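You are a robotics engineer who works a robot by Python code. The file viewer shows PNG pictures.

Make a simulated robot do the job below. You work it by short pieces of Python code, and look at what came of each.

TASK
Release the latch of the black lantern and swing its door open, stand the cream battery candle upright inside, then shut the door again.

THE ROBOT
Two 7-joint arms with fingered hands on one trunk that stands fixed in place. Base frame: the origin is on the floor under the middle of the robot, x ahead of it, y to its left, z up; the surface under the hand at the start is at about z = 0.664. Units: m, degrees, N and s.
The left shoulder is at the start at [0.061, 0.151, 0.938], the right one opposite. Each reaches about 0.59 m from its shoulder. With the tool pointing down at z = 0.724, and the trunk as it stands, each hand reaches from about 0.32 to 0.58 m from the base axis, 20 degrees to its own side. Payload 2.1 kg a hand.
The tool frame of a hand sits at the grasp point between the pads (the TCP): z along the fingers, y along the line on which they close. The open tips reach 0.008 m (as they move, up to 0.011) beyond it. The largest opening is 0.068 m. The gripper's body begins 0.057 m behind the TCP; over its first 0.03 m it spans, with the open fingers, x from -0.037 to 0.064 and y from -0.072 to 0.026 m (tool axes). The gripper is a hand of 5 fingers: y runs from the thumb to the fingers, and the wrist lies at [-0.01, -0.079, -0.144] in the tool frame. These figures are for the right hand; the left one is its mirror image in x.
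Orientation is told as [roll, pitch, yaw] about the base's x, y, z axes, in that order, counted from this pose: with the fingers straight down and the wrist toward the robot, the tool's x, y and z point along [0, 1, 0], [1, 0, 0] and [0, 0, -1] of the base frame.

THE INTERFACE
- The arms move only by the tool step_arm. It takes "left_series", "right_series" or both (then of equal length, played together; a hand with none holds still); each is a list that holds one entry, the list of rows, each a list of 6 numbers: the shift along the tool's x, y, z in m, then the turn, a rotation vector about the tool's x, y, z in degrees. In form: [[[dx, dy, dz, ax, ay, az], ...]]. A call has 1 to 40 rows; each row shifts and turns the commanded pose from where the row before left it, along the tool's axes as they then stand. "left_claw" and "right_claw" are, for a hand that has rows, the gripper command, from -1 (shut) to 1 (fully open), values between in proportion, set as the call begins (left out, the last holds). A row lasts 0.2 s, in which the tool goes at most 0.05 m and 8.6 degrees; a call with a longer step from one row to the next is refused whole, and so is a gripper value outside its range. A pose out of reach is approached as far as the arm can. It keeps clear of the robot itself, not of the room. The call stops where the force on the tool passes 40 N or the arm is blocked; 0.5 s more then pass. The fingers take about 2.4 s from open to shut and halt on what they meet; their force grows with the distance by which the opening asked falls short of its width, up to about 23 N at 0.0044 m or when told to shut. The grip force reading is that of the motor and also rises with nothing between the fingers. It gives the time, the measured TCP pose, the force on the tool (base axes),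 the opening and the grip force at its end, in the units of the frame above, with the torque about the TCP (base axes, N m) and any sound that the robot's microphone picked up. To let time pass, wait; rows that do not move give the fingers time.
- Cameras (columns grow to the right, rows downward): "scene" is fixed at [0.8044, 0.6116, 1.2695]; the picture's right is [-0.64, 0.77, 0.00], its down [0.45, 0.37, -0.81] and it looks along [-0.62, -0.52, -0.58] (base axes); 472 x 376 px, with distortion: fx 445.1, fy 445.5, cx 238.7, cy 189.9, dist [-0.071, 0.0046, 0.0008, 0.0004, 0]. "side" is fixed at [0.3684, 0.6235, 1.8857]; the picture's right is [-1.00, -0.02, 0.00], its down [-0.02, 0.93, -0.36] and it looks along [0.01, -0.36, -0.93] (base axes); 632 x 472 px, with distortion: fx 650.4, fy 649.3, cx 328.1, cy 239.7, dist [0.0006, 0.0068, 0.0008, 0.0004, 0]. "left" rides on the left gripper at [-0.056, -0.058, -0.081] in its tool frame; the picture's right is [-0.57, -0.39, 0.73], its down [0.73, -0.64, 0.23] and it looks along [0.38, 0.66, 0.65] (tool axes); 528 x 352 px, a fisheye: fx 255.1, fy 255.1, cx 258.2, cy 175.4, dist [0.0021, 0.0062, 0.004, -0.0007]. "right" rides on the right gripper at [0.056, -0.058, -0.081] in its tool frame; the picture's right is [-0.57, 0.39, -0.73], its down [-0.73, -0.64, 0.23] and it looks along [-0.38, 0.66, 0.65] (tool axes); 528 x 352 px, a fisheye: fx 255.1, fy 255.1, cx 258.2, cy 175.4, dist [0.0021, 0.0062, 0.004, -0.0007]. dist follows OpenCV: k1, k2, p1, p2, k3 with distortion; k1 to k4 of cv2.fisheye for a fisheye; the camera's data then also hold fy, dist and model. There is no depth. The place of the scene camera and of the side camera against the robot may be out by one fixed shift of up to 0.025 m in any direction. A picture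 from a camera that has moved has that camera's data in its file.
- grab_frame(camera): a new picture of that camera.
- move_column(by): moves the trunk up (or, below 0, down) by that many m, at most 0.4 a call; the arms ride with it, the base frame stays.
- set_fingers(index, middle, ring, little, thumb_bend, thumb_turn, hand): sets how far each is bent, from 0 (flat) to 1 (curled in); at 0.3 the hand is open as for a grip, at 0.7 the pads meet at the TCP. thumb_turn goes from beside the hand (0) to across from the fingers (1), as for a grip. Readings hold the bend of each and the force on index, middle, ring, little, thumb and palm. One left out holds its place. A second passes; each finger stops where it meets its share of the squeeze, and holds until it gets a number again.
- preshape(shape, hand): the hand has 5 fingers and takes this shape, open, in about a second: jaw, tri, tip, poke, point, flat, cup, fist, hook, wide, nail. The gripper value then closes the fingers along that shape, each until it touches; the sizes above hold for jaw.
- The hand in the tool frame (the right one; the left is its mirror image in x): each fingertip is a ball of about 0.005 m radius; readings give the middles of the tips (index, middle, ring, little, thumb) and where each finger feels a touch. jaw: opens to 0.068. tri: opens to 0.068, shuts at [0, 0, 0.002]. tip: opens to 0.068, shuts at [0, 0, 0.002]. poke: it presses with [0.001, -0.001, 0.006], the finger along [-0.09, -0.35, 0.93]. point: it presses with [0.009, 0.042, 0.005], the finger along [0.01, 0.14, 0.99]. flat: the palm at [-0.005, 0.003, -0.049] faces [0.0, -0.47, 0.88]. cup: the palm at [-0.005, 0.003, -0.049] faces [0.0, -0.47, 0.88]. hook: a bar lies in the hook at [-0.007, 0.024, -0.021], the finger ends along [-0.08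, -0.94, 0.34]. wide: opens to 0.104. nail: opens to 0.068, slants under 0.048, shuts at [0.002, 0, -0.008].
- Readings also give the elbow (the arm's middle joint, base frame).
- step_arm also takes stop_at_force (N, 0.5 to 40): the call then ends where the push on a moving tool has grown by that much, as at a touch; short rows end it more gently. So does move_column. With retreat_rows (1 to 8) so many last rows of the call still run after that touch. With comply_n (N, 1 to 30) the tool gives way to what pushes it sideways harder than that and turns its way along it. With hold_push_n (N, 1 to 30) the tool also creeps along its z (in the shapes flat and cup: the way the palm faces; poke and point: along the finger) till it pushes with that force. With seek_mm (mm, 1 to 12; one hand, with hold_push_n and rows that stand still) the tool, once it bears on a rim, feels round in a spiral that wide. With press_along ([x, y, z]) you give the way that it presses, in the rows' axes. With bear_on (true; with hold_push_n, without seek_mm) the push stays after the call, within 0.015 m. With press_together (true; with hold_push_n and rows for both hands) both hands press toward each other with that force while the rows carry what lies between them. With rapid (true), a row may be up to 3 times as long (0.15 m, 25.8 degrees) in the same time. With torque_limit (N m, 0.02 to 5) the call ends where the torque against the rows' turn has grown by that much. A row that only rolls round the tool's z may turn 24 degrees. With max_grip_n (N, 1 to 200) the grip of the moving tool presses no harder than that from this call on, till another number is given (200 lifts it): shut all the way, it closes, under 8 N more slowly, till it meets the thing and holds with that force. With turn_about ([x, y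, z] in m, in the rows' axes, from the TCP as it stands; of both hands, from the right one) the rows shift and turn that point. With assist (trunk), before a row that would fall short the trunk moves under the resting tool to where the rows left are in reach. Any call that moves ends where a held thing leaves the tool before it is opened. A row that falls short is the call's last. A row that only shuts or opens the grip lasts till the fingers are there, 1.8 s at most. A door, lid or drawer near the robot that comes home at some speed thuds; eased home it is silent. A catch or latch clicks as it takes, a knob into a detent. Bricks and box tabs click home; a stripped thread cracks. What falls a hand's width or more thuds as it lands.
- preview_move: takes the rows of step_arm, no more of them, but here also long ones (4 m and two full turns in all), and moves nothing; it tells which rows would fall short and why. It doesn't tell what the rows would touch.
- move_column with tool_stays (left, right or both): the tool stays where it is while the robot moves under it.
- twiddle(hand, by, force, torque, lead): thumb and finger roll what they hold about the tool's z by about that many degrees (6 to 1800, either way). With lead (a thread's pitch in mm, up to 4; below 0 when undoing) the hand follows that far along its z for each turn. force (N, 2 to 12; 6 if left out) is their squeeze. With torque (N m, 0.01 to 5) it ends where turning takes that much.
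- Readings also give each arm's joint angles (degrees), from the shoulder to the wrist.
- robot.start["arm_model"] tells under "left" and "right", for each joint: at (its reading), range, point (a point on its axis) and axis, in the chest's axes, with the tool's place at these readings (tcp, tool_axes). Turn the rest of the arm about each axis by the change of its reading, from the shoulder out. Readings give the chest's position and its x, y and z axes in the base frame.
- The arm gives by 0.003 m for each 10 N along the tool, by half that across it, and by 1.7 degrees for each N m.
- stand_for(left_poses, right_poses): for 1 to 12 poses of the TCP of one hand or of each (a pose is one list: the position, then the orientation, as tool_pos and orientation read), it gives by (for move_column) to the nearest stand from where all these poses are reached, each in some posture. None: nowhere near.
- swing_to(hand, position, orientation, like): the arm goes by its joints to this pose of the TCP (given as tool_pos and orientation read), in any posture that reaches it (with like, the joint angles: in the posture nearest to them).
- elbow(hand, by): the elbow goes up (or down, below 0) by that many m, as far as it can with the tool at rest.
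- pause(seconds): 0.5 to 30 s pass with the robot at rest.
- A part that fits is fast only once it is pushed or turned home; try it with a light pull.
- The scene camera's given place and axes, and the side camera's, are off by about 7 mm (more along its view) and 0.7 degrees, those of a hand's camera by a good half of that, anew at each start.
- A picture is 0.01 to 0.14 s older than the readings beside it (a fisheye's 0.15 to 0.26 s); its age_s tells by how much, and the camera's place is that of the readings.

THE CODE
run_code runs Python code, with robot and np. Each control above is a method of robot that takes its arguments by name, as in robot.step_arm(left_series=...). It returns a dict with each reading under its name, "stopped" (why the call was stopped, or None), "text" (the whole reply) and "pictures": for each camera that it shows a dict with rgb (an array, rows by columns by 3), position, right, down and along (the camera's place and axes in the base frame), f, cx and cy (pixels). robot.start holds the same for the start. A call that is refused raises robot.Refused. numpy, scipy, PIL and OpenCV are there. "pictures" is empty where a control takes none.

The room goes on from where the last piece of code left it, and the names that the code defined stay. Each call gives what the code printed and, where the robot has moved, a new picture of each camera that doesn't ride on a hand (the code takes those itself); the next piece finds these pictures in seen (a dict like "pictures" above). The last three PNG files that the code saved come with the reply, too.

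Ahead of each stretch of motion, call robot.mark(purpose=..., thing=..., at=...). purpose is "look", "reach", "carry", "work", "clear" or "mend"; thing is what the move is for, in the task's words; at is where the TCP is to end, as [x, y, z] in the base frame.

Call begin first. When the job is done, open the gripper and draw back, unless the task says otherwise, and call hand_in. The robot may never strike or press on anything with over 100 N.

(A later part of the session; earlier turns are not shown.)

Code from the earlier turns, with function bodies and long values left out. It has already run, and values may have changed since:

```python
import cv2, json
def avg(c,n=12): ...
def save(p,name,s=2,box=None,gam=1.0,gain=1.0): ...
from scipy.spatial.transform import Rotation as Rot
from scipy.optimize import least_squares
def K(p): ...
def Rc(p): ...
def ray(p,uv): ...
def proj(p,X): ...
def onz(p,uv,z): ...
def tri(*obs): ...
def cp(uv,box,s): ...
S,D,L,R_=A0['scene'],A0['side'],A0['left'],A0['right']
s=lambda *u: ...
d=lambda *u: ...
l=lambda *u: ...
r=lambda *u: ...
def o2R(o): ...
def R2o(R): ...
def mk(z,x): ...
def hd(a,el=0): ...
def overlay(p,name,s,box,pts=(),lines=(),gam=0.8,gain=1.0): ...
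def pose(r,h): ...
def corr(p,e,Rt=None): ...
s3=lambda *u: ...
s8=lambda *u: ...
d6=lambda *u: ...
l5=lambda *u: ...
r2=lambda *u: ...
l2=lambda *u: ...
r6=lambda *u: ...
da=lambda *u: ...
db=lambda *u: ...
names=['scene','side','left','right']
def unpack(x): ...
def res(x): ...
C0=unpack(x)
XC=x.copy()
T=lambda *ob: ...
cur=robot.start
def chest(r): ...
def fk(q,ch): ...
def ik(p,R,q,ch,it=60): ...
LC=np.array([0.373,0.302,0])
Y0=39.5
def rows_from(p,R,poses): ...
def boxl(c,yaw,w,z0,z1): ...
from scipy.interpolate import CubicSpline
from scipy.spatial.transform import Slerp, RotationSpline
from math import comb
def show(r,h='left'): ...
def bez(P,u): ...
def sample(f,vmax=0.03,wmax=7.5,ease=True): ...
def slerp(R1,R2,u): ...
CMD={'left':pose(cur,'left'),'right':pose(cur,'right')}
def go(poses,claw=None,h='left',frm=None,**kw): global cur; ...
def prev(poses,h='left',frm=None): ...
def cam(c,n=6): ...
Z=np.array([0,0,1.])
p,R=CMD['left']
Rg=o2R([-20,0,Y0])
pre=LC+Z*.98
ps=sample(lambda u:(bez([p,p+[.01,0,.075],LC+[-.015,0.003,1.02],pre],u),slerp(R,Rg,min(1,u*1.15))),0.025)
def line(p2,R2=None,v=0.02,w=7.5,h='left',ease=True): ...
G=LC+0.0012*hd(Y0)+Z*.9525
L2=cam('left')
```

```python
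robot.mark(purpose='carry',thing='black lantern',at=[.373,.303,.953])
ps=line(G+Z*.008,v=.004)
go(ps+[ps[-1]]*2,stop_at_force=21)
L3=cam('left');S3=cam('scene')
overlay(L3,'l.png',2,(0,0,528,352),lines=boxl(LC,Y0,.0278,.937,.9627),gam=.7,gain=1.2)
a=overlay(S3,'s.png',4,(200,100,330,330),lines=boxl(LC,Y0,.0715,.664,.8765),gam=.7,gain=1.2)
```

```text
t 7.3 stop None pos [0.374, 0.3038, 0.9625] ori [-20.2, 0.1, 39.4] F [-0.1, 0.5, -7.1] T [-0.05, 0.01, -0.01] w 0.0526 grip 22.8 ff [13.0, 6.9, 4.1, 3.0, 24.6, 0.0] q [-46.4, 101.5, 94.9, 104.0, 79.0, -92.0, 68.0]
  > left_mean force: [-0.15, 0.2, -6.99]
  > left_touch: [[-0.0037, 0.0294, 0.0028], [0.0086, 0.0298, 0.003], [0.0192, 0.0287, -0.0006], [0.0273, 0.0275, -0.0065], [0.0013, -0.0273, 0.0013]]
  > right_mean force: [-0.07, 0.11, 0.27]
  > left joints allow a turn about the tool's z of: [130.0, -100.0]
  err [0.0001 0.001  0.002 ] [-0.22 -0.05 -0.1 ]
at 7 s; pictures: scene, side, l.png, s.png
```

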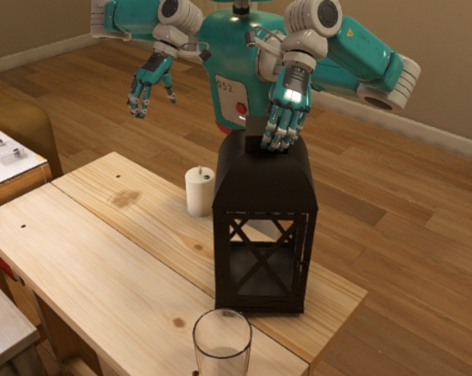

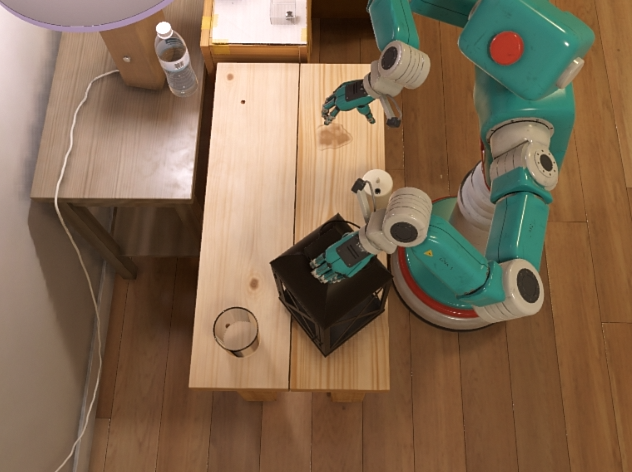

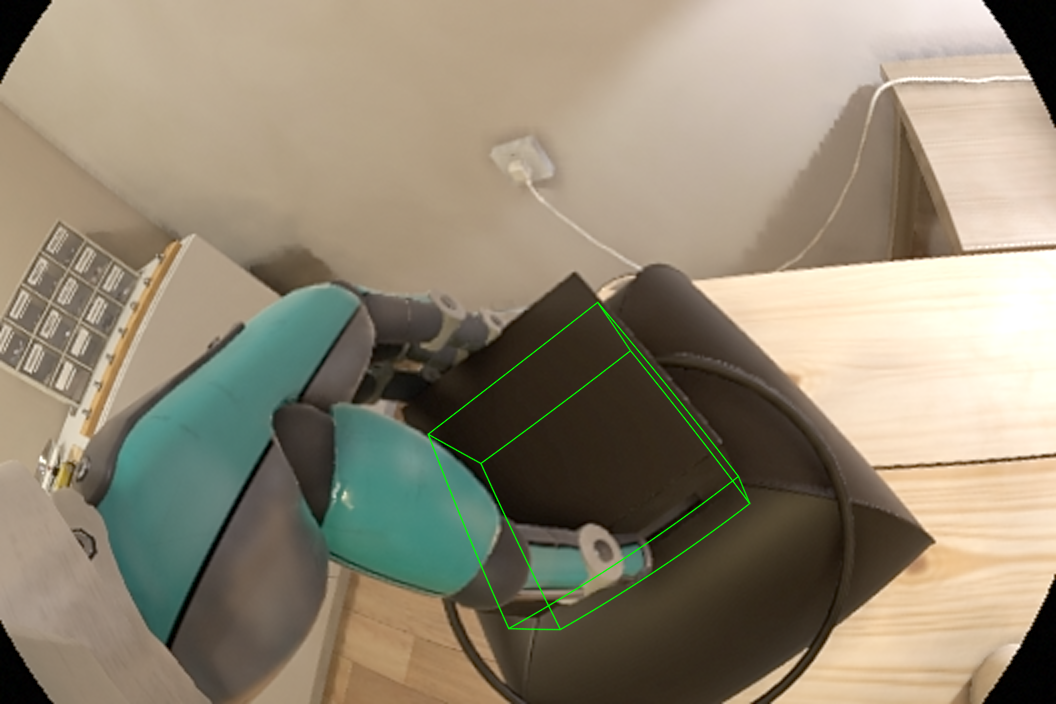

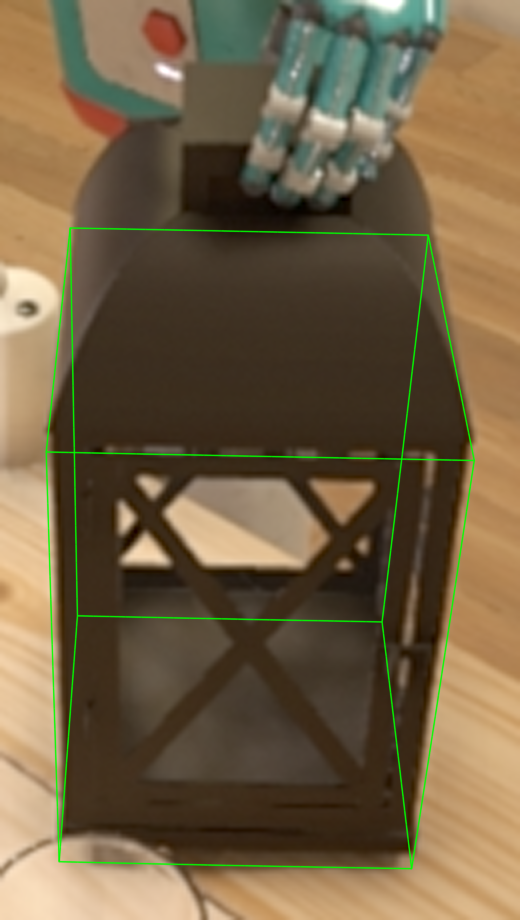

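```python
p,R=CMD['left']
def turnpath(ang,sh): return sample(lambda u:(p+np.array(sh)*u,Rot.from_rotvec(Z*np.radians(ang*u)).as_matrix()@R),0.02,6.5)
for ang in (95,100,105,110):
    for sh in ([0,0,0],[0,-.025,0]):
        ps=turnpath(ang,sh);print(ang,sh);prev(ps+[(ps[-1][0]-Z*.009,ps[-1][1])])
```

```text
95 [0, 0, 0]
17 every row is in reach
95 [0, -0.025, 0]
17 every row is in reach
100 [0, 0, 0]
18 every row is in reach
100 [0, -0.025, 0]
18 left hand would fall short: row 16 (row 16: joint 2, 6 at its end (1 is at the shoulder); short by 0.002 m and 5.0 degrees; another posture of the arm reaches the last pose; with assist the robot looks for a place from which the rows are in reach)
105 [0, 0, 0]
19 left hand would fall short: row 17 (row 17: joint 2, 6 at its end (1 is at the shoulder); short by 0.002 m and 6.0 degrees; another posture of the arm reaches the last pose; with assist the robot looks for a place from which the rows are in reach)
105 [0, -0.025, 0]
19 left hand would fall short: row 16, 17 (row 16: joint 2, 6 at its end (1 is at the shoulder); short by 0.002 m and 6.0 degrees; another posture of the arm reaches the last pose; with assist the robot looks for a place from which the rows are in reach)
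110 [0, 0, 0]
20 left hand would fall short: row 17, 18 (row 17: joint 2, 6 at its end (1 is at the shoulder); short by 0.001 m and 6.0 degrees; the last pose is in reach with the trunk moved by 0.05 m; with assist the robot looks for a place from which the rows are in reach)
110 [0, -0.025, 0]
20 left hand would fall short: row 16, 17, 18 (row 16: joint 2, 6 at its end (1 is at the shoulder); short by 0.002 m and 5.0 degrees; the last pose is in reach with the trunk moved by 0.05 m; with assist the robot looks for a place from which the rows are in reach)
at 7 s; pictures: scene, side
```

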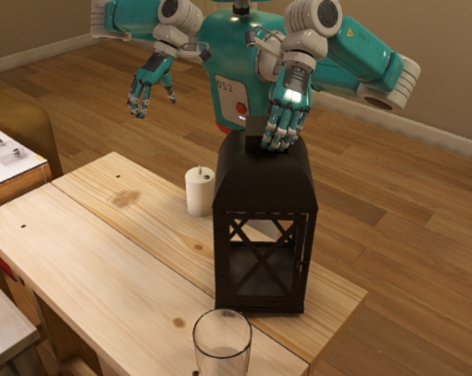

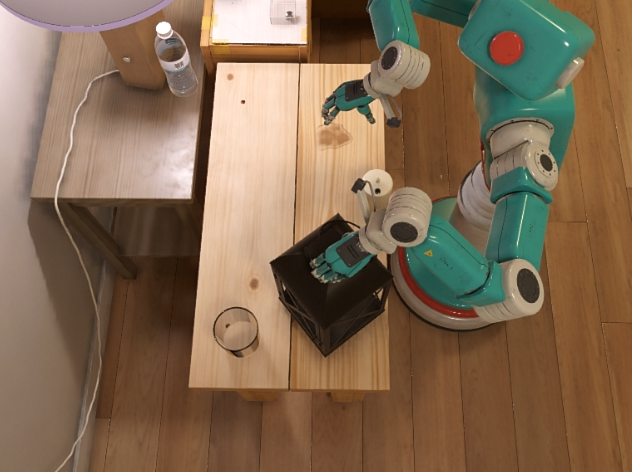

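```python
ps=turnpath(92,[0,-.02,0]);e=ps[-1]
ps=ps+[(e[0]-Z*k,e[1]) for k in (.002,.004)]
if prev(ps):
    robot.mark(purpose='carry',thing='black lantern',at=[.374,.283,.953])
    go(ps)
    print(cur['chest position'])
    if not cur['stopped']:
        e=CMD['left']
        go([(e[0]-Z*k,e[1]) for k in (.0015,.003,.0045,.006)],stop_at_force=5)
S4=cam('scene');D4=cam('side');L4=cam('left')
save(S4,'s.png',4,(170,80,330,330),gam=.7,gain=1.5);save(D4,'d.png',6,box=(255,195,405,360),gam=0.7,gain=2.5)
```

```text
18 every row is in reach
t 11.2 stop None pos [0.3746, 0.2832, 0.9581] ori [-20.1, 0.2, 131.5] F [0.3, 0.2, -7.2] T [-0.05, -0.02, -0.01] w 0.0524 grip 23.3 ff [12.7, 7.2, 4.4, 3.4, 24.8, 0.0] q [-25.6, 145.4, 42.6, 81.4, 100.7, -116.3, 158.9]
  > left_touch: [[-0.004, 0.0287, 0.0023], [0.007, 0.0292, 0.0028], [0.0177, 0.0292, 0.0], [0.0272, 0.0286, -0.0081], [0.0005, -0.0278, 0.0011]]
  > left joints allow a turn about the tool's z of: [270.0, 0.0]
  err [0.0007 0.0004 0.0016] [-0.08 -0.21  0.  ]
[0.0467, 0.0017, 0.9405]
t 12.8 stop stopped in row 4 (left hand): the force on the tool changed by as much as was asked; the commanded pose now lies on the row's line, as far along as the tool got pos [0.3737, 0.2824, 0.9547] ori [-20.1, 0.2, 131.5] F [-0.5, -0.4, -4.7] T [-0.01, -0.02, 0.03] w 0.0524 grip 23.3 ff [13.2, 6.9, 3.8, 2.8, 23.7, 0.0] q [-25.8, 145.1, 42.5, 82.1, 100.7, -115.8, 159.4]
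  > left_touch: [[-0.0041, 0.0293, 0.0027], [0.0082, 0.0284, 0.0027], [0.0179, 0.0294, 0.0002], [0.0273, 0.0286, -0.0087], [-0.0003, -0.0275, 0.0012]]
  > left joints allow a turn about the tool's z of: [270.0, 0.0]
  > stopped in row 4 (left hand): the force on the tool changed by as much as was asked; the commanded pose now lies on the row's line, as far along as the tool got
  err [-0.0002 -0.0004  0.0042] [-0.08 -0.21  0.  ]
at 13 s; pictures: scene, side, s.png, d.png
```

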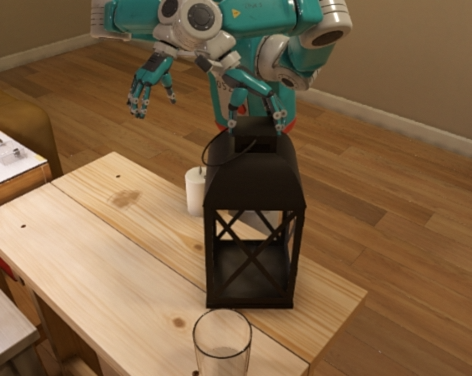

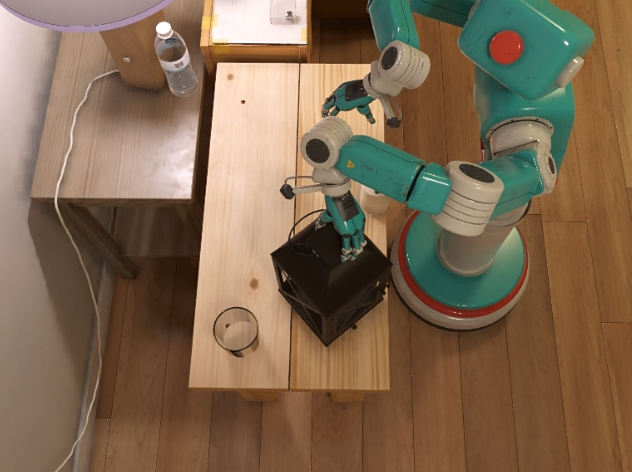

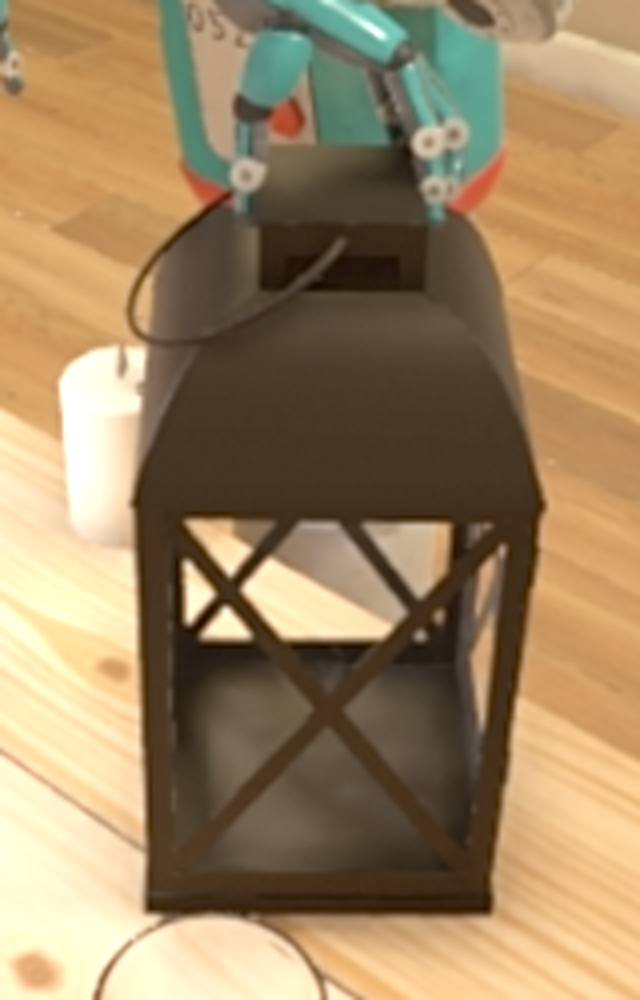

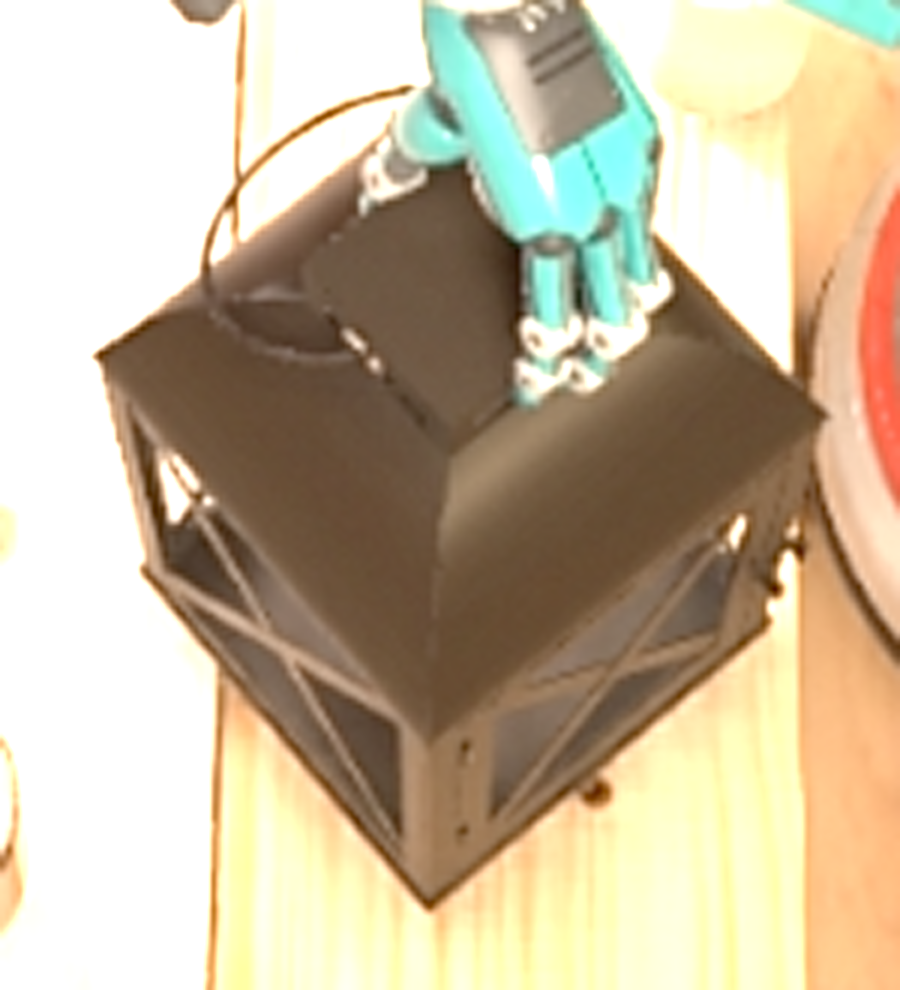

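```python
robot.mark(purpose='clear',thing='black lantern',at=[.374,.283,.953])
e=CMD['left'];GRIP2=e
go([(e[0]-Z*.0012,e[1])]*4,claw=1)
CMD['left']=pose(cur,'left')
S5=cam('scene');D5=cam('side');L5=cam('left')
LC2=np.array([.374,.283,0]);Y2=131.5
overlay(D5,'d.png',6,(255,195,405,360),lines=boxl(LC2,Y2,.0708,.664,.8765),gam=0.7,gain=2)
overlay(S5,'s.png',4,(170,80,330,330),lines=boxl(LC2,Y2,.0708,.664,.8765),gam=.7,gain=1.5)
def sdbox(X,c,yaw,hw):
    d=X-c;l=np.c_[d@hd(yaw),d@hd(yaw+90),d[:,2]];q=np.abs(l)-hw
    return np.linalg.norm(np.maximum(q,0),axis=1)+np.minimum(q.max(1),0)
def sdcyl(X,c,r,z1):
    q=np.c_[np.linalg.norm(X[:,:2]-c,axis=1)-r,X[:,2]-z1];return np.linalg.norm(np.maximum(q,0),axis=1)+np.minimum(q.max(1),0)
def handsph(w=.068):
    h=w/2+.005
    return np.array([[-.004,h,.003,.006],[.007,h,.003,.006],[.018,h,0,.006],[.028,h,-.012,.006],[0,-h,.002,.006],[0,-.5*h-.019,-.02,.009],[0,-.03,-.045,.014],
    [-.008,.5*h+.021,-.02,.008],[.012,.5*h+.021,-.02,.008],[.031,.5*h+.015,-.028,.008],[-.006,.02,-.05,.014],[.026,.02,-.05,.014],[.01,-.01,-.07,.028],[.01,-.04,-.095,.033],[.01,-.06,-.12,.04],[-.058,-.062,-.086,.016],[-.035,-.055,-.1,.012]])
def spheres(p,R,q,w):
    hs=handsph(w);X=p+hs[:,:3]@R.T;r=hs[:,3];pts=fk(q,chest(cur))[2]
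    fa=np.linspace(pts[3],pts[5],6);ua=np.linspace(pts[2],pts[3],4)
    return np.r_[X,fa,ua],np.r_[r,[.05]*6,[.05]*4]
CAND=np.array([.2868,.0804]);GL=np.array([.539,.369])
def obst(X):
    return {'lantern':np.minimum.reduce([sdbox(X,LC2+Z*.777,Y2,[.071,.071,.113]),sdbox(X,LC2+Z*.9,Y2,[.06,.06,.025]),sdbox(X,LC2+Z*.9,Y2,[.045,.045,.037]),sdbox(X,LC2+Z*.94,Y2,[.028,.028,.024])]),
    'table':sdbox(X,np.array([.448,.102,.64]),0,[.184,.356,.024]),'candle':sdcyl(X,CAND,.03,.77),'glass':sdcyl(X,GL,.04,.752)}
def check(ps,w=.068,verbose=True):
    q=np.array(cur['left_joint angles']);out=[]
    for p,R in ps:
        q,e=ik(p,R,q,chest(cur));X,r=spheres(p,R,q,w);o=obst(X)
        out.append([(v-r).min() for v in o.values()])
        if verbose:print(p,q.round(),round(e,3),{k:(round(float((v-r).min()),3),int((v-r).argmin())) for k,v in o.items() if (v-r).min()<.06})
    print('min',np.min(out,0))
def spline(keys,ts=None):
    ts=np.linspace(0,1,len(keys)) if ts is None else ts
    cs=CubicSpline(ts,[k[0] for k in keys],bc_type='natural');rs=RotationSpline(ts,Rot.from_matrix([k[1] for k in keys]))
    return lambda u:(cs(u),rs(u).as_matrix())
n=hd(Y2);t=hd(Y2+90)
def Rroll(roll,n=n): return Rot.from_rotvec(n*np.radians(roll)).as_matrix()@mk(-n,-np.cross(Z,n))
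KN=LC2+.08*n+.051*t+Z*.783
p,R=CMD['left']
keys=[(p,R),(p+[-.004,.003,.03],o2R([-20,0,120])),(np.array([.31,.335,.985]),o2R([-35,0,78])),(np.array([.255,.36,.89]),o2R([-65,0,50])),(KN+.045*n,Rroll(100))]
ps=sample(spline(keys,[0,.12,.42,.72,1]),.03,8)
check(ps);prev(ps)
```

```text
t 14.1 stop None pos [0.3732, 0.2833, 0.9533] ori [-20.1, 0.2, 131.5] F [-0.4, -0.1, 0.3] T [0.03, 0.01, 0.0] w 0.068 grip 0.1 ff [0.2, 0.0, 0.0, 0.1, 0.3, 0.0] q [-26.1, 145.1, 42.4, 82.0, 100.6, -115.6, 159.5]
  > left_mean force: [-0.47, -0.17, 0.3]
  > left_touch: [[-0.0035, 0.0279, -0.0108], -, -, -, -]
  > right_mean force: [0.04, -0.02, -0.16]
  > left joints allow a turn about the tool's z of: [270.0, 0.0]
  err [-0.0005  0.0009 -0.0002] [0. 0. 0.]
[0.3727 0.2835 0.9644] [ -23.  146.   37.   81.  103. -111.  154.] 0.008 {'lantern': (0.004, 4)}
[0.3693 0.2862 0.983 ] [ -18.  146.   37.   84.  100. -110.  146.] 0.0 {'lantern': (0.012, 4)}
[0.3621 0.2926 0.993 ] [ -12.  142.   36.   89.   98. -107.  140.] 0.0 {'lantern': (0.021, 4)}
[0.3529 0.3007 0.9976] [  -5.  137.   33.   97.   95. -103.  135.] 0.0 {'lantern': (0.026, 4)}
[0.3428 0.3095 0.9986] [   3.  131.   30.  104.   91. -100.  131.] 0.0 {'lantern': (0.027, 4)}
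[0.332  0.3184 0.9967] [ 13. 124.  25. 111.  87. -97. 126.] 0.0 {'lantern': (0.025, 4)}
[0.3207 0.3272 0.992 ] [ 25. 115.  18. 117.  82. -95. 119.] 0.0 {'lantern': (0.025, 4)}
[0.3094 0.3354 0.9845] [  49.  100.    4.  122.   74. -100.  110.] 0.0 {'lantern': (0.033, 4)}
[0.298  0.3427 0.974 ] [ 78. 111. -31. 126.  79. -82. 105.] 0.0 {'lantern': (0.04, 4)}
[0.287  0.349  0.9606] [ 88. 121. -47. 129.  82. -65.  98.] 0.0 {'lantern': (0.039, 4)}
[0.2764 0.3541 0.9442] [ 97. 128. -61. 130.  86. -52.  88.] 0.0 {'lantern': (0.041, 4)}
[0.2666 0.3578 0.9247] [104. 134. -74. 129.  94. -43.  74.] 0.0 {'lantern': (0.05, 4)}
[0.2581 0.3598 0.9017] [113. 138. -87. 127. 104. -37.  57.] 0.0 {'lantern': (0.05, 4)}
[0.2522 0.3594 0.875 ] [122. 142. -99. 123. 114. -37.  41.] 0.0 {'lantern': (0.055, 4)}
[0.2498 0.3561 0.8469] [ 128.  145. -109.  119.  122.  -38.   30.] 0.0 {'lantern': (0.056, 4)}
[0.2503 0.351  0.8189] [ 131.  146. -118.  115.  133.  -37.   18.] 0.0 {'lantern': (0.054, 4)}
[0.252  0.3454 0.794 ] [ 135.  146. -126.  109.  141.  -38.    9.] 0.004 {'lantern': (0.048, 0)}
[0.253  0.3428 0.783 ] [ 137.  146. -129.  107.  144.  -40.    6.] 0.006 {'lantern': (0.045, 0)}
min [0.0038 0.0749 0.2082 0.2106]
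18 every row is in reach
at 14 s; pictures: scene, side, d.png, s.png
```

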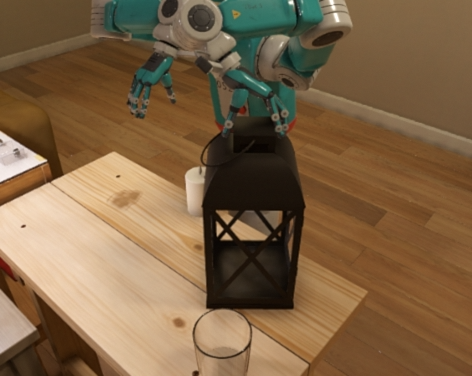

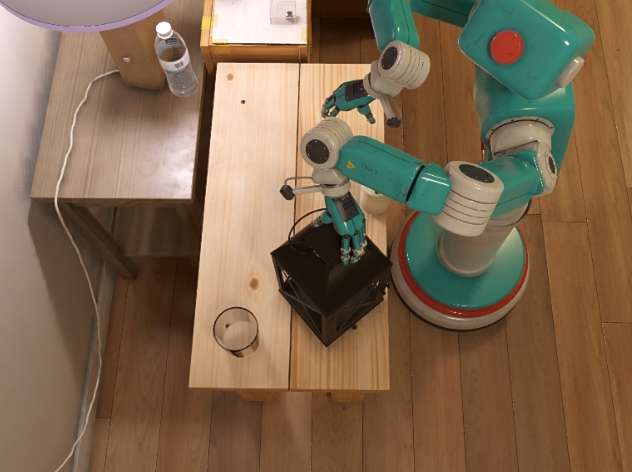

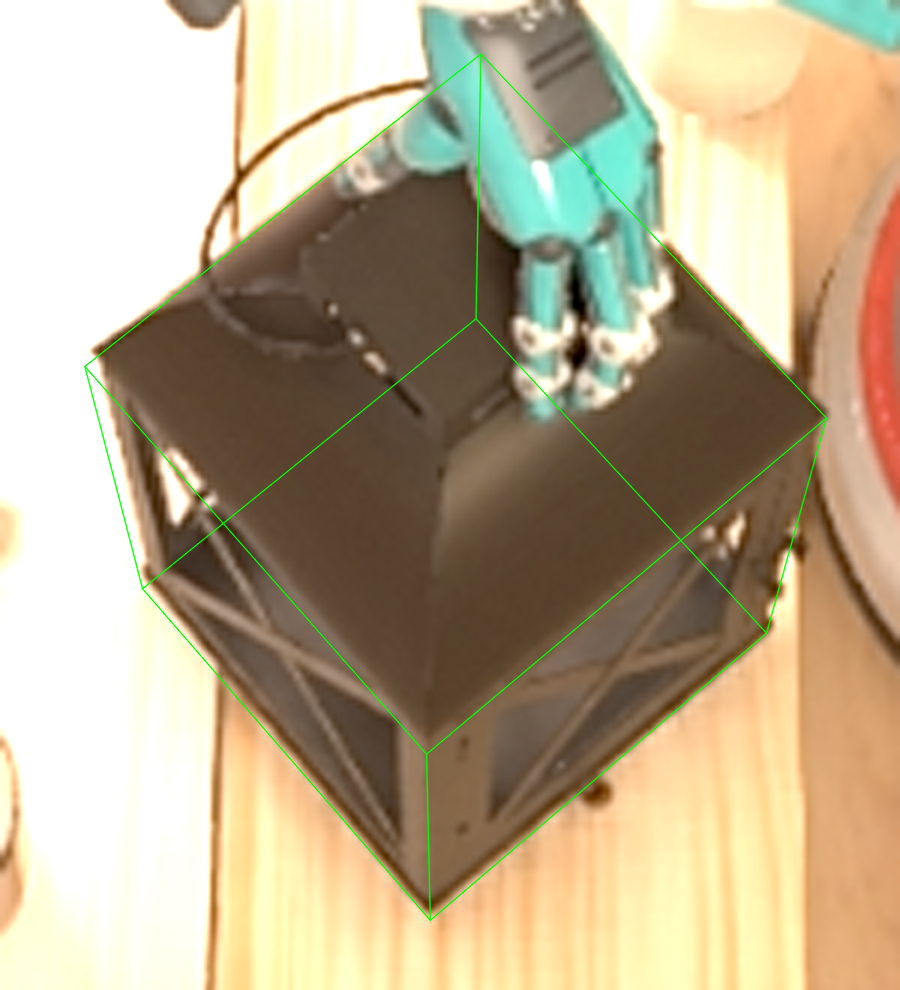

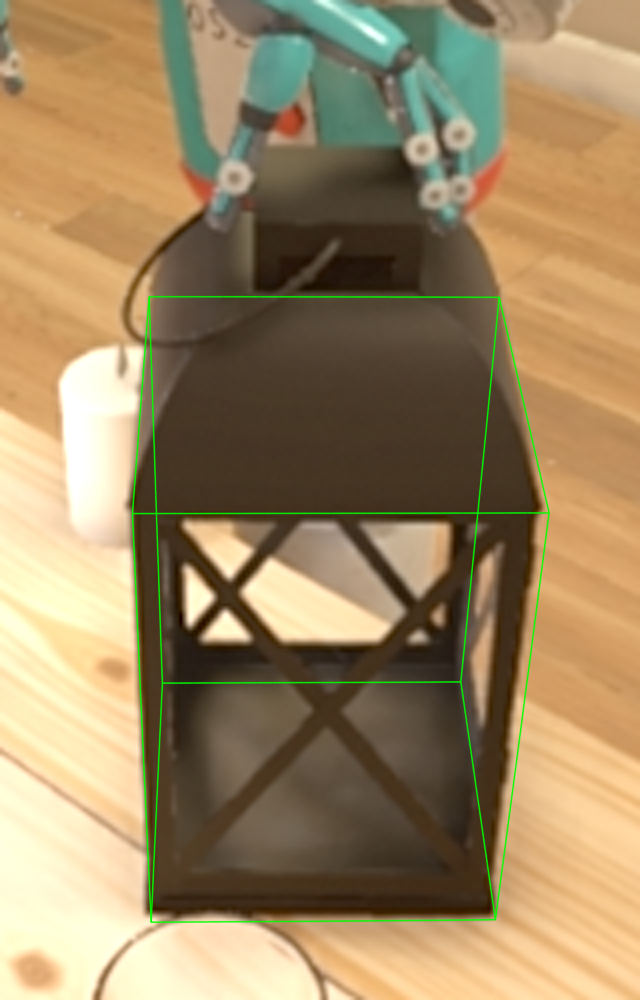

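```python
print(cur['left_fingertips'],cur['left_bend'])
def fitlan(obs,x0):
    def f(x):
        r=[]
        for (a,b,k),c,uv in obs:
            w,z={'e':(.0701,.8765),'b':(.0715,.664),'t':(.0278,.9627)}[k]
            r.append(proj(c,np.array([x[0],x[1],z])+w*(a*hd(x[2])+b*hd(x[2]+90)))[0]-uv)
        return np.concatenate(r)
    s_=least_squares(f,x0,x_scale='jac');print(s_.x,s_.fun.round(1));return s_.x
dd=lambda *u:cp(u,(255,195),6); ss=lambda *u:cp(u,(170,80),4)
x=fitlan([((-1,-1,'e'),D5,dd(92,351)),((1,-1,'e'),D5,dd(427,737)),((1,1,'e'),D5,dd(826,411)),((1,-1,'b'),D5,dd(428,911)),((1,1,'b'),D5,dd(772,626)),((-1,-1,'b'),D5,dd(140,572)),((-1,-1,'b'),S5,ss(144,914)),((1,-1,'b'),S5,ss(495,914)),((-1,-1,'e'),S5,ss(127,506)),((1,-1,'e'),S5,ss(543,509))],[.374,.28,131])
LC2=np.array([x[0],x[1],0]);Y2=x[2];n=hd(Y2);t=hd(Y2+90)
def Rroll(roll,nn=None):
    nn=hd(Y2) if nn is None else nn
    return Rot.from_rotvec(nn*np.radians(roll)).as_matrix()@mk(-nn,-np.cross(Z,nn))
KN=LC2+.08*n+.051*t+Z*.783
p,R=CMD['left'];ch=chest(cur)
qa,_=ik(p+[-.004,.003,.035],o2R([-20,0,120]),cur['left_joint angles'],ch)
qb,e=ik(KN+.045*n,Rroll(100),[-30,35,45,110,120,-40,20],ch);print(qa,qb,e)
for u in np.linspace(0,1,15):
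    q=qa+(qb-qa)*u;a,B,pts,_=fk(q,ch);X,r=spheres(a,B,q,.068);o=obst(X)
    print(a,pts[3],{k:(round(float((v-r).min()),3),int((v-r).argmin())) for k,v in o.items() if (v-r).min()<.08})
keys=[(p,R),(p+[-.003,.003,.03],o2R([-20,0,122])),(np.array([.335,.34,.99]),o2R([-22,0,72])),(np.array([.27,.375,.89]),o2R([-50,0,42])),(KN+.045*n,Rroll(100))]
ps=sample(spline(keys,[0,.12,.42,.72,1]),.03,8)
check(ps);prev(ps)
```

```text
[[-0.0047, 0.0375, 0.0021], [0.0083, 0.0387, 0.0037], [0.0187, 0.0389, 0.0003], [0.0291, 0.0371, -0.0119], [-0.0001, -0.0406, 0.0005]] [0.31, 0.3, 0.3, 0.31, 0.31, 0.97]
[  0.3728   0.28   130.91  ] [ 0.2  0.2  0.   0.2  0.1 -0.1  0.4  0.4  0.1  0.2  0.6  0.7 -0.   0.5 -1.   0.6  0.3 -0.2 -1.  -0.4]
[ -18.5923  145.1412   39.7095   82.3897   98.662  -112.284   144.793 ] [-31.4184  25.2225  55.3094 106.4856 125.5217 -49.9721  18.8606] 1.1960001388214272e-05
[0.3692 0.2863 0.9883] [0.1705 0.2619 1.0939] {'lantern': (0.017, 4)}
[0.367  0.2953 0.9585] [0.1634 0.2885 1.0764] {'lantern': (-0.008, 4)}
[0.363  0.3001 0.9315] [0.1539 0.312  1.0559] {'lantern': (-0.021, 4)}
[0.3578 0.302  0.9078] [0.1421 0.3321 1.033 ] {'lantern': (-0.026, 5)}
[0.3519 0.302  0.8877] [0.1281 0.3482 1.0083] {'lantern': (-0.029, 4)}
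[0.3453 0.3013 0.8709] [0.1121 0.3599 0.9823] {'lantern': (-0.03, 0)}
[0.3384 0.3008 0.857 ] [0.0946 0.3671 0.9557] {'lantern': (-0.033, 0)}
[0.331  0.301  0.8456] [0.0757 0.3696 0.9291] {'lantern': (-0.035, 0)}
[0.3232 0.3025 0.8359] [0.0561 0.3673 0.9031] {'lantern': (-0.034, 0)}
[0.3147 0.3056 0.8274] [0.036  0.3602 0.8783] {'lantern': (-0.031, 0)}
[0.3053 0.3103 0.8194] [0.016  0.3486 0.8552] {'lantern': (-0.023, 0)}
[0.2947 0.3165 0.8114] [-0.0035  0.3326  0.8343] {'lantern': (-0.012, 0)}
[0.2826 0.3239 0.8029] [-0.0219  0.3126  0.816 ] {'lantern': (0.003, 0)}
[0.2686 0.3323 0.7935] [-0.0388  0.289   0.8008] {'lantern': (0.023, 0)}
[0.2524 0.3411 0.783 ] [-0.0538  0.2624  0.7888] {'lantern': (0.045, 1), 'table': (0.075, 9)}
[0.3723 0.2836 0.9674] [ -22.  146.   37.   81.  103. -112.  153.] 0.009 {'lantern': (0.002, 4)}
[0.3694 0.2878 0.9869] [ -17.  146.   36.   83.  101. -110.  144.] 0.003 {'lantern': (0.015, 4)}
[0.3658 0.2947 0.9956] [ -13.  143.   36.   86.   98. -107.  137.] 0.0 {'lantern': (0.023, 4)}
[0.3617 0.3025 1.    ] [  -9.  140.   34.   90.   95. -104.  130.] 0.0 {'lantern': (0.028, 4)}
[0.357  0.3108 1.0016] [  -4.  135.   33.   94.   93. -101.  122.] 0.0 {'lantern': (0.029, 4)}
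[0.3515 0.3195 1.0009] [  1. 130.  30.  98.  91. -97. 115.] 0.0 {'lantern': (0.029, 4)}
[0.3451 0.3284 0.9979] [  7. 125.  28. 101.  88. -94. 108.] 0.0 {'lantern': (0.026, 4)}
[0.3374 0.3375 0.9922] [ 15. 117.  24. 105.  85. -92. 100.] 0.0 {'lantern': (0.025, 4)}
[0.3281 0.3466 0.9831] [ 26. 107.  18. 108.  81. -92.  91.] 0.0 {'lantern': (0.032, 4)}
[0.3171 0.3554 0.9703] [  44.   84.   17.  112.   68. -107.   77.] 0.0 {'lantern': (0.041, 4)}
[0.3047 0.3635 0.9538] [  31.   70.   41.  114.   64. -112.   64.] 0.0 {'lantern': (0.041, 4)}
[0.2918 0.3701 0.9338] [  20.   61.   56.  115.   67. -109.   56.] 0.0 {'lantern': (0.05, 4)}
[0.2794 0.3742 0.9114] [  12.   53.   66.  115.   72. -105.   49.] 0.0 {'lantern': (0.055, 4)}
[0.2693 0.3749 0.8882] [   6.   46.   72.  114.   77. -100.   44.] 0.0 {'lantern': (0.058, 0)}
[0.2624 0.3722 0.8664] [  2.  38.  75. 114.  82. -95.  41.] 0.0 {}
[0.2581 0.3671 0.8461] [ -0.  31.  75. 113.  86. -91.  39.] 0.0 {'lantern': (0.06, 0)}
[0.2554 0.3603 0.8268] [ -2.  25.  75. 112.  89. -87.  37.] 0.0 {'lantern': (0.057, 0)}
[0.2538 0.3525 0.8079] [ -2.  19.  74. 110.  92. -84.  36.] 0.0 {'lantern': (0.052, 0)}
[0.2528 0.3447 0.7908] [ -2.  13.  73. 108.  95. -82.  33.] 0.0 {'lantern': (0.047, 0)}
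[0.2524 0.3411 0.783 ] [ -2.  11.  72. 106.  97. -81.  32.] 0.0 {'lantern': (0.045, 0)}
min [0.0021 0.0749 0.1947 0.211 ]
20 every row is in reach
at 14 s; pictures: scene, side
```

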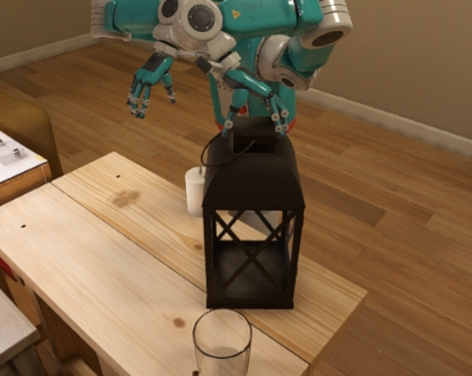

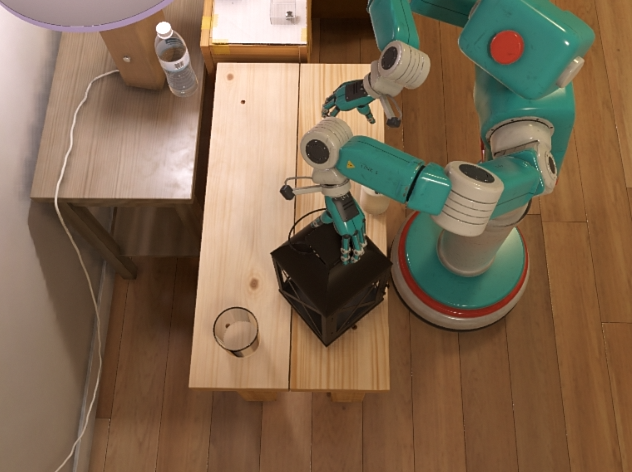

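```python
keys=[(p,R),(p+[-.001,-.001,.027],o2R([-20,0,124])),(np.array([.345,.33,.99]),o2R([-18,0,72])),(np.array([.275,.375,.89]),o2R([-42,0,40])),(KN+.045*n,Rroll(100))]
ps=sample(spline(keys,[0,.12,.42,.72,1]),.03,8)
check(ps,verbose=False)
if prev(ps):
    robot.mark(purpose='reach',thing='latch of the black lantern',at=[float(v) for v in KN])
    go(ps[:11])
    q=cur['left_joint angles']
    if not cur['stopped'] and q[0]<25 and q[2]>30 and prev(ps[11:]):
        check(ps[11:],verbose=False)
        go(ps[11:],claw=0.2)
    L6=cam('left',12)
    overlay(L6,'l.png',2,(0,0,528,352),pts=[KN],gam=.7,gain=1.3)
```

```text
min [0.004  0.0749 0.1966 0.211 ]
21 every row is in reach
t 16.8 stop None pos [0.3139, 0.3572, 0.9551] ori [-24.1, 0.0, 52.4] F [-0.2, -0.2, -0.5] T [0.02, 0.01, 0.0] w 0.0662 grip 0.0 ff [0.0, 0.0, 0.2, 0.0, 0.1, 0.1] q [20.1, 82.5, 40.1, 112.5, 71.3, -104.9, 68.9]
  > left joints allow a turn about the tool's z of: [100.0, -120.0]
  err [-0.0007  0.0004 -0.0004] [ 0.13 -0.06  0.12]
10 every row is in reach
min [0.0429 0.0749 0.1989 0.211 ]
t 19.2 stop None pos [0.253, 0.3406, 0.7829] ori [-89.7, 10.2, 41.1] F [-0.3, -0.7, 0.1] T [0.0, -0.02, 0.01] w 0.0422 grip 0.1 ff [0.1, 0.0, 0.1, 0.0, 0.0, 0.0] q [4.3, 8.8, 77.2, 107.9, 91.5, -88.8, 33.1]
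  > left joints allow a turn about the tool's z of: [100.0, -150.0]
  err [ 0.0006 -0.0005 -0.0001] [0.09 0.34 0.14]
at 19 s; pictures: scene, side, l.png
```

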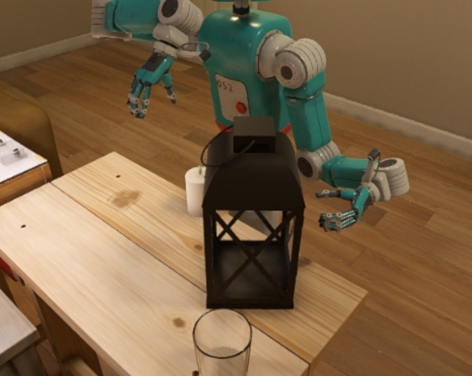

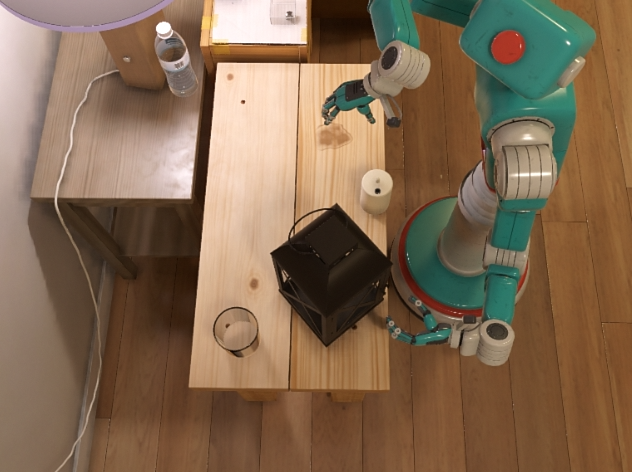

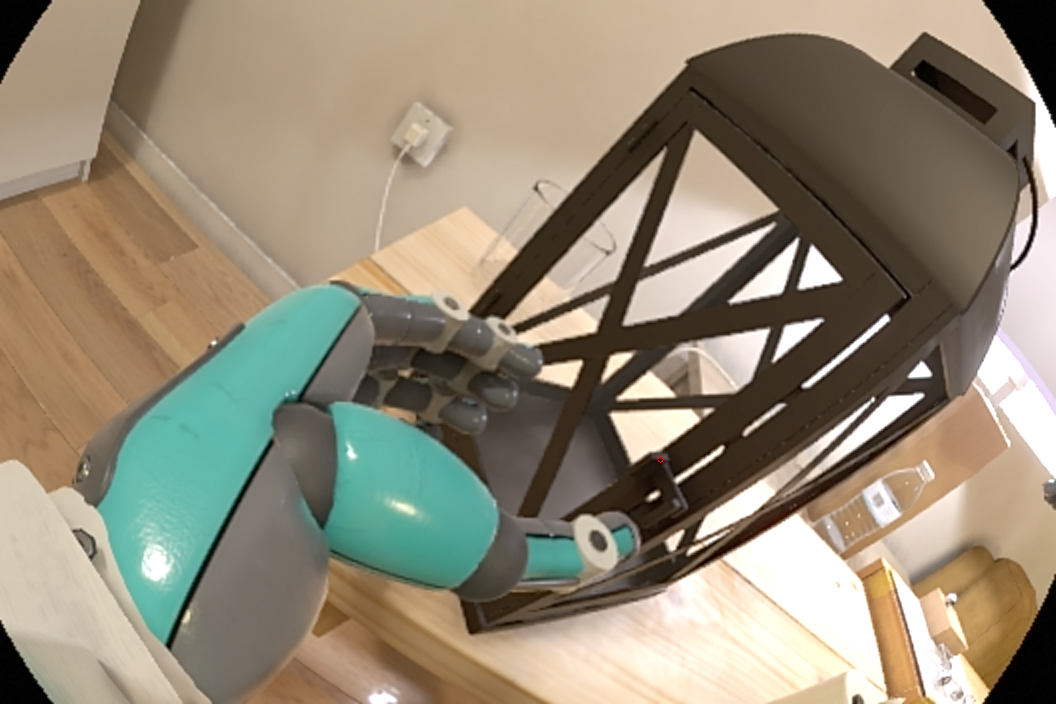

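```python
L6=cam('left',30);D6=cam('side',20);S6=cam('scene',12)
def vcam(p,at,fov=0.06,N=900,up=Z):
    o=np.array(p['position']);al=np.array(at)-o;dist=np.linalg.norm(al);al/=dist;ri=np.cross(al,up);ri/=np.linalg.norm(ri);dn=np.cross(al,ri);f=N*dist/fov
    g=(np.arange(N)-N/2)/f;U,V=np.meshgrid(g,g);X=o+al+U.reshape(-1,1)*ri+V.reshape(-1,1)*dn
    uv=proj(p,X).reshape(N,N,2).astype(np.float32);im=cv2.remap(p['f32'],uv[...,0],uv[...,1],cv2.INTER_CUBIC)
    return dict(position=o,right=ri,down=dn,along=al,f=f,fy=f,cx=N/2,cy=N/2,dist=np.zeros(5),model='radial',f32=im,rgb=im.clip(0,255).astype(np.uint8))
V6=vcam(L6,KN+.005*t,.06);save(V6,'v.png',1,gam=.8,gain=4)
VD6=vcam(D6,KN+.005*t,.06,up=-n);save(VD6,'vd.png',1,gam=.8,gain=3)
V6b=vcam(L6,LC2+.07*n+Z*.79,.3);save(V6b,'v2.png',1,gam=.8,gain=3)
```

```text
at 19 s; pictures: v.png, vd.png, v2.png
```

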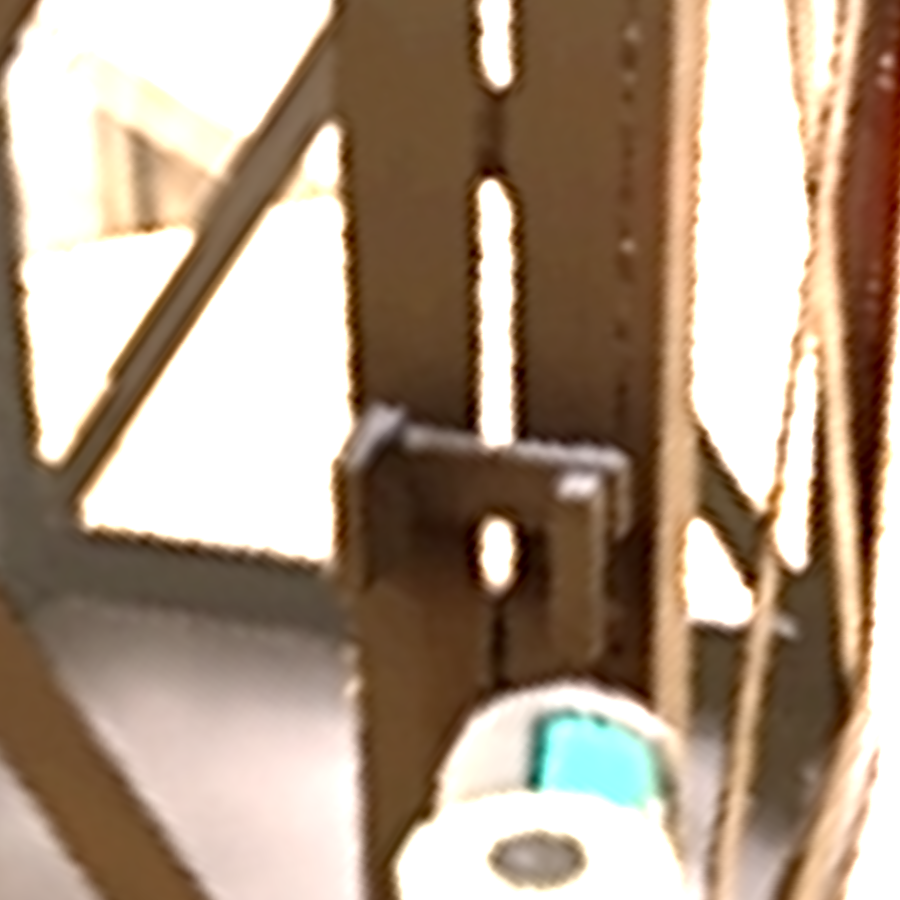

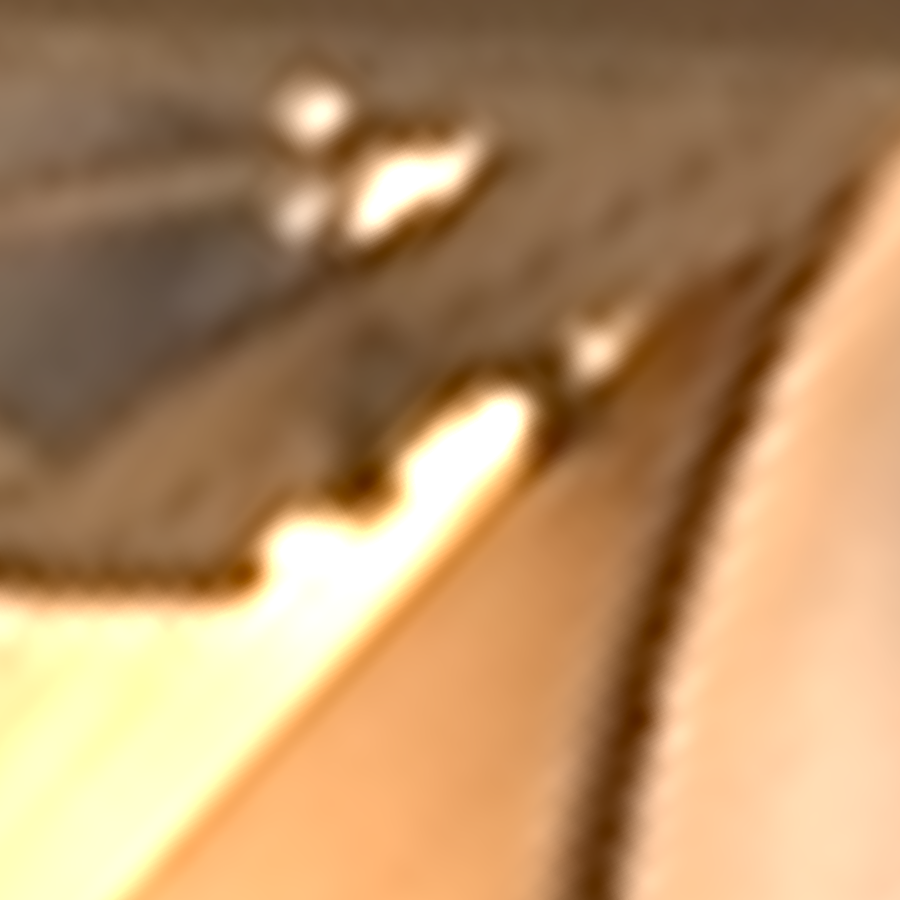

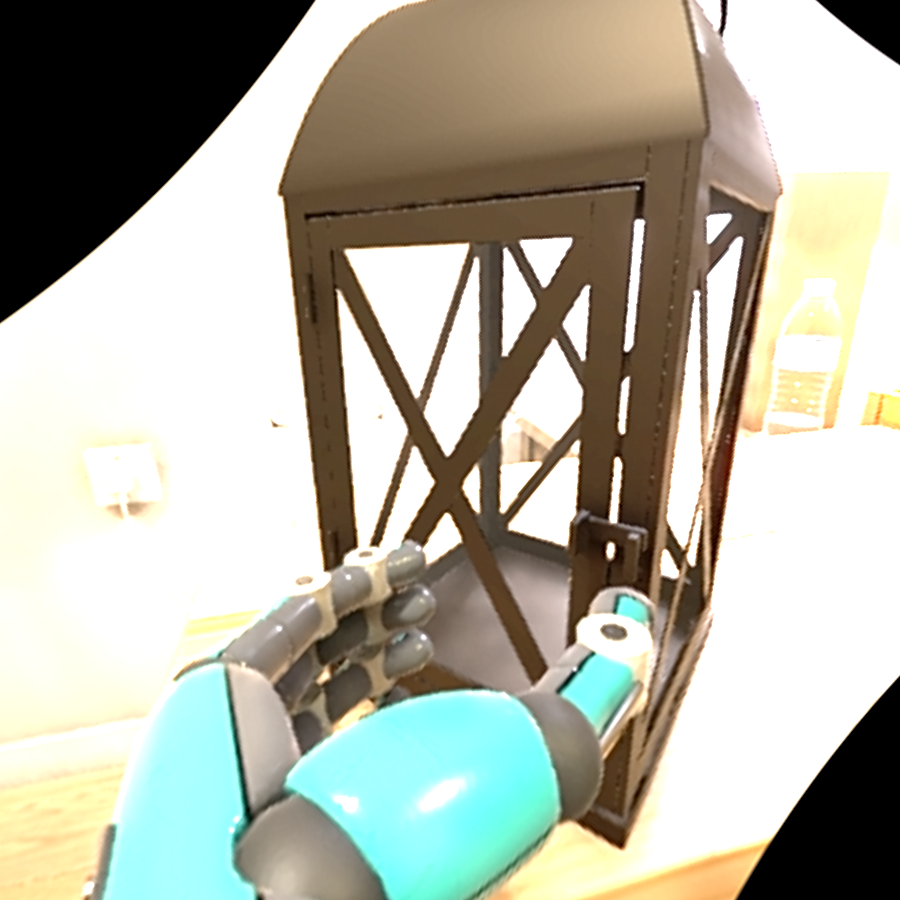

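```python
cur=robot.preshape(shape='tip',hand='left');show(cur);print(cur['left_fingertips'])
L7=cam('left',30)
V7=vcam(L7,KN+.005*t-.003*Z,.04);save(V7,'v.png',1,gam=1,gain=7)
ps=line(KN+.022*n-.002*t-.002*Z,Rroll(90),v=.006,w=3)
go(ps,claw=-0.65);print(cur['left_fingertips'])
L8=cam('left',30)
V8=vcam(L8,KN+.005*t+.008*n-.003*Z,.06);save(V8,'v2.png',1,gam=.9,gain=4)
overlay(L8,'l.png',2,(0,0,528,352),pts=[KN],lines=boxl(LC2,Y2,.0701,.664,.8765),gam=.7,gain=1.3)
```

```text
t 20.1 stop None pos [0.253, 0.3408, 0.7829] ori [-89.6, 10.2, 41.2] F [-1.0, -0.3, 0.5] T [-0.02, -0.01, 0.03] w 0.067 grip 0.1 ff [0.0, 0.1, 0.0, 0.0, 0.0, 0.0] q [4.2, 8.9, 77.2, 107.9, 91.4, -88.8, 33.1]
[[-0.0012, 0.0384, 0.0018], [0.0057, -0.0013, -0.0278], [0.0171, -0.0042, -0.0351], [0.0239, -0.0056, -0.038], [-0.0004, -0.0392, 0.0013]]
t 21.8 stop None pos [0.2679, 0.3254, 0.7818] ori [-89.8, 0.1, 41.2] F [-0.6, -0.3, 0.1] T [0.02, 0.0, -0.02] w 0.0087 grip 0.1 ff [0.0, 0.0, 0.0, 0.0, 0.1, 0.0] q [7.8, 4.1, 75.2, 108.4, 92.3, -85.9, 21.5]
  > left joints allow a turn about the tool's z of: [100.0, -170.0]
  err [-0.0011  0.0004  0.0008] [0.09 0.21 0.29]
[[0.001, 0.0098, 0.0033], [0.0056, -0.0025, -0.0309], [0.0169, -0.0052, -0.0366], [0.0244, -0.0054, -0.0405], [-0.0001, -0.0107, 0.002]]
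at 22 s; pictures: scene, side, v.png, v2.png, l.png
```

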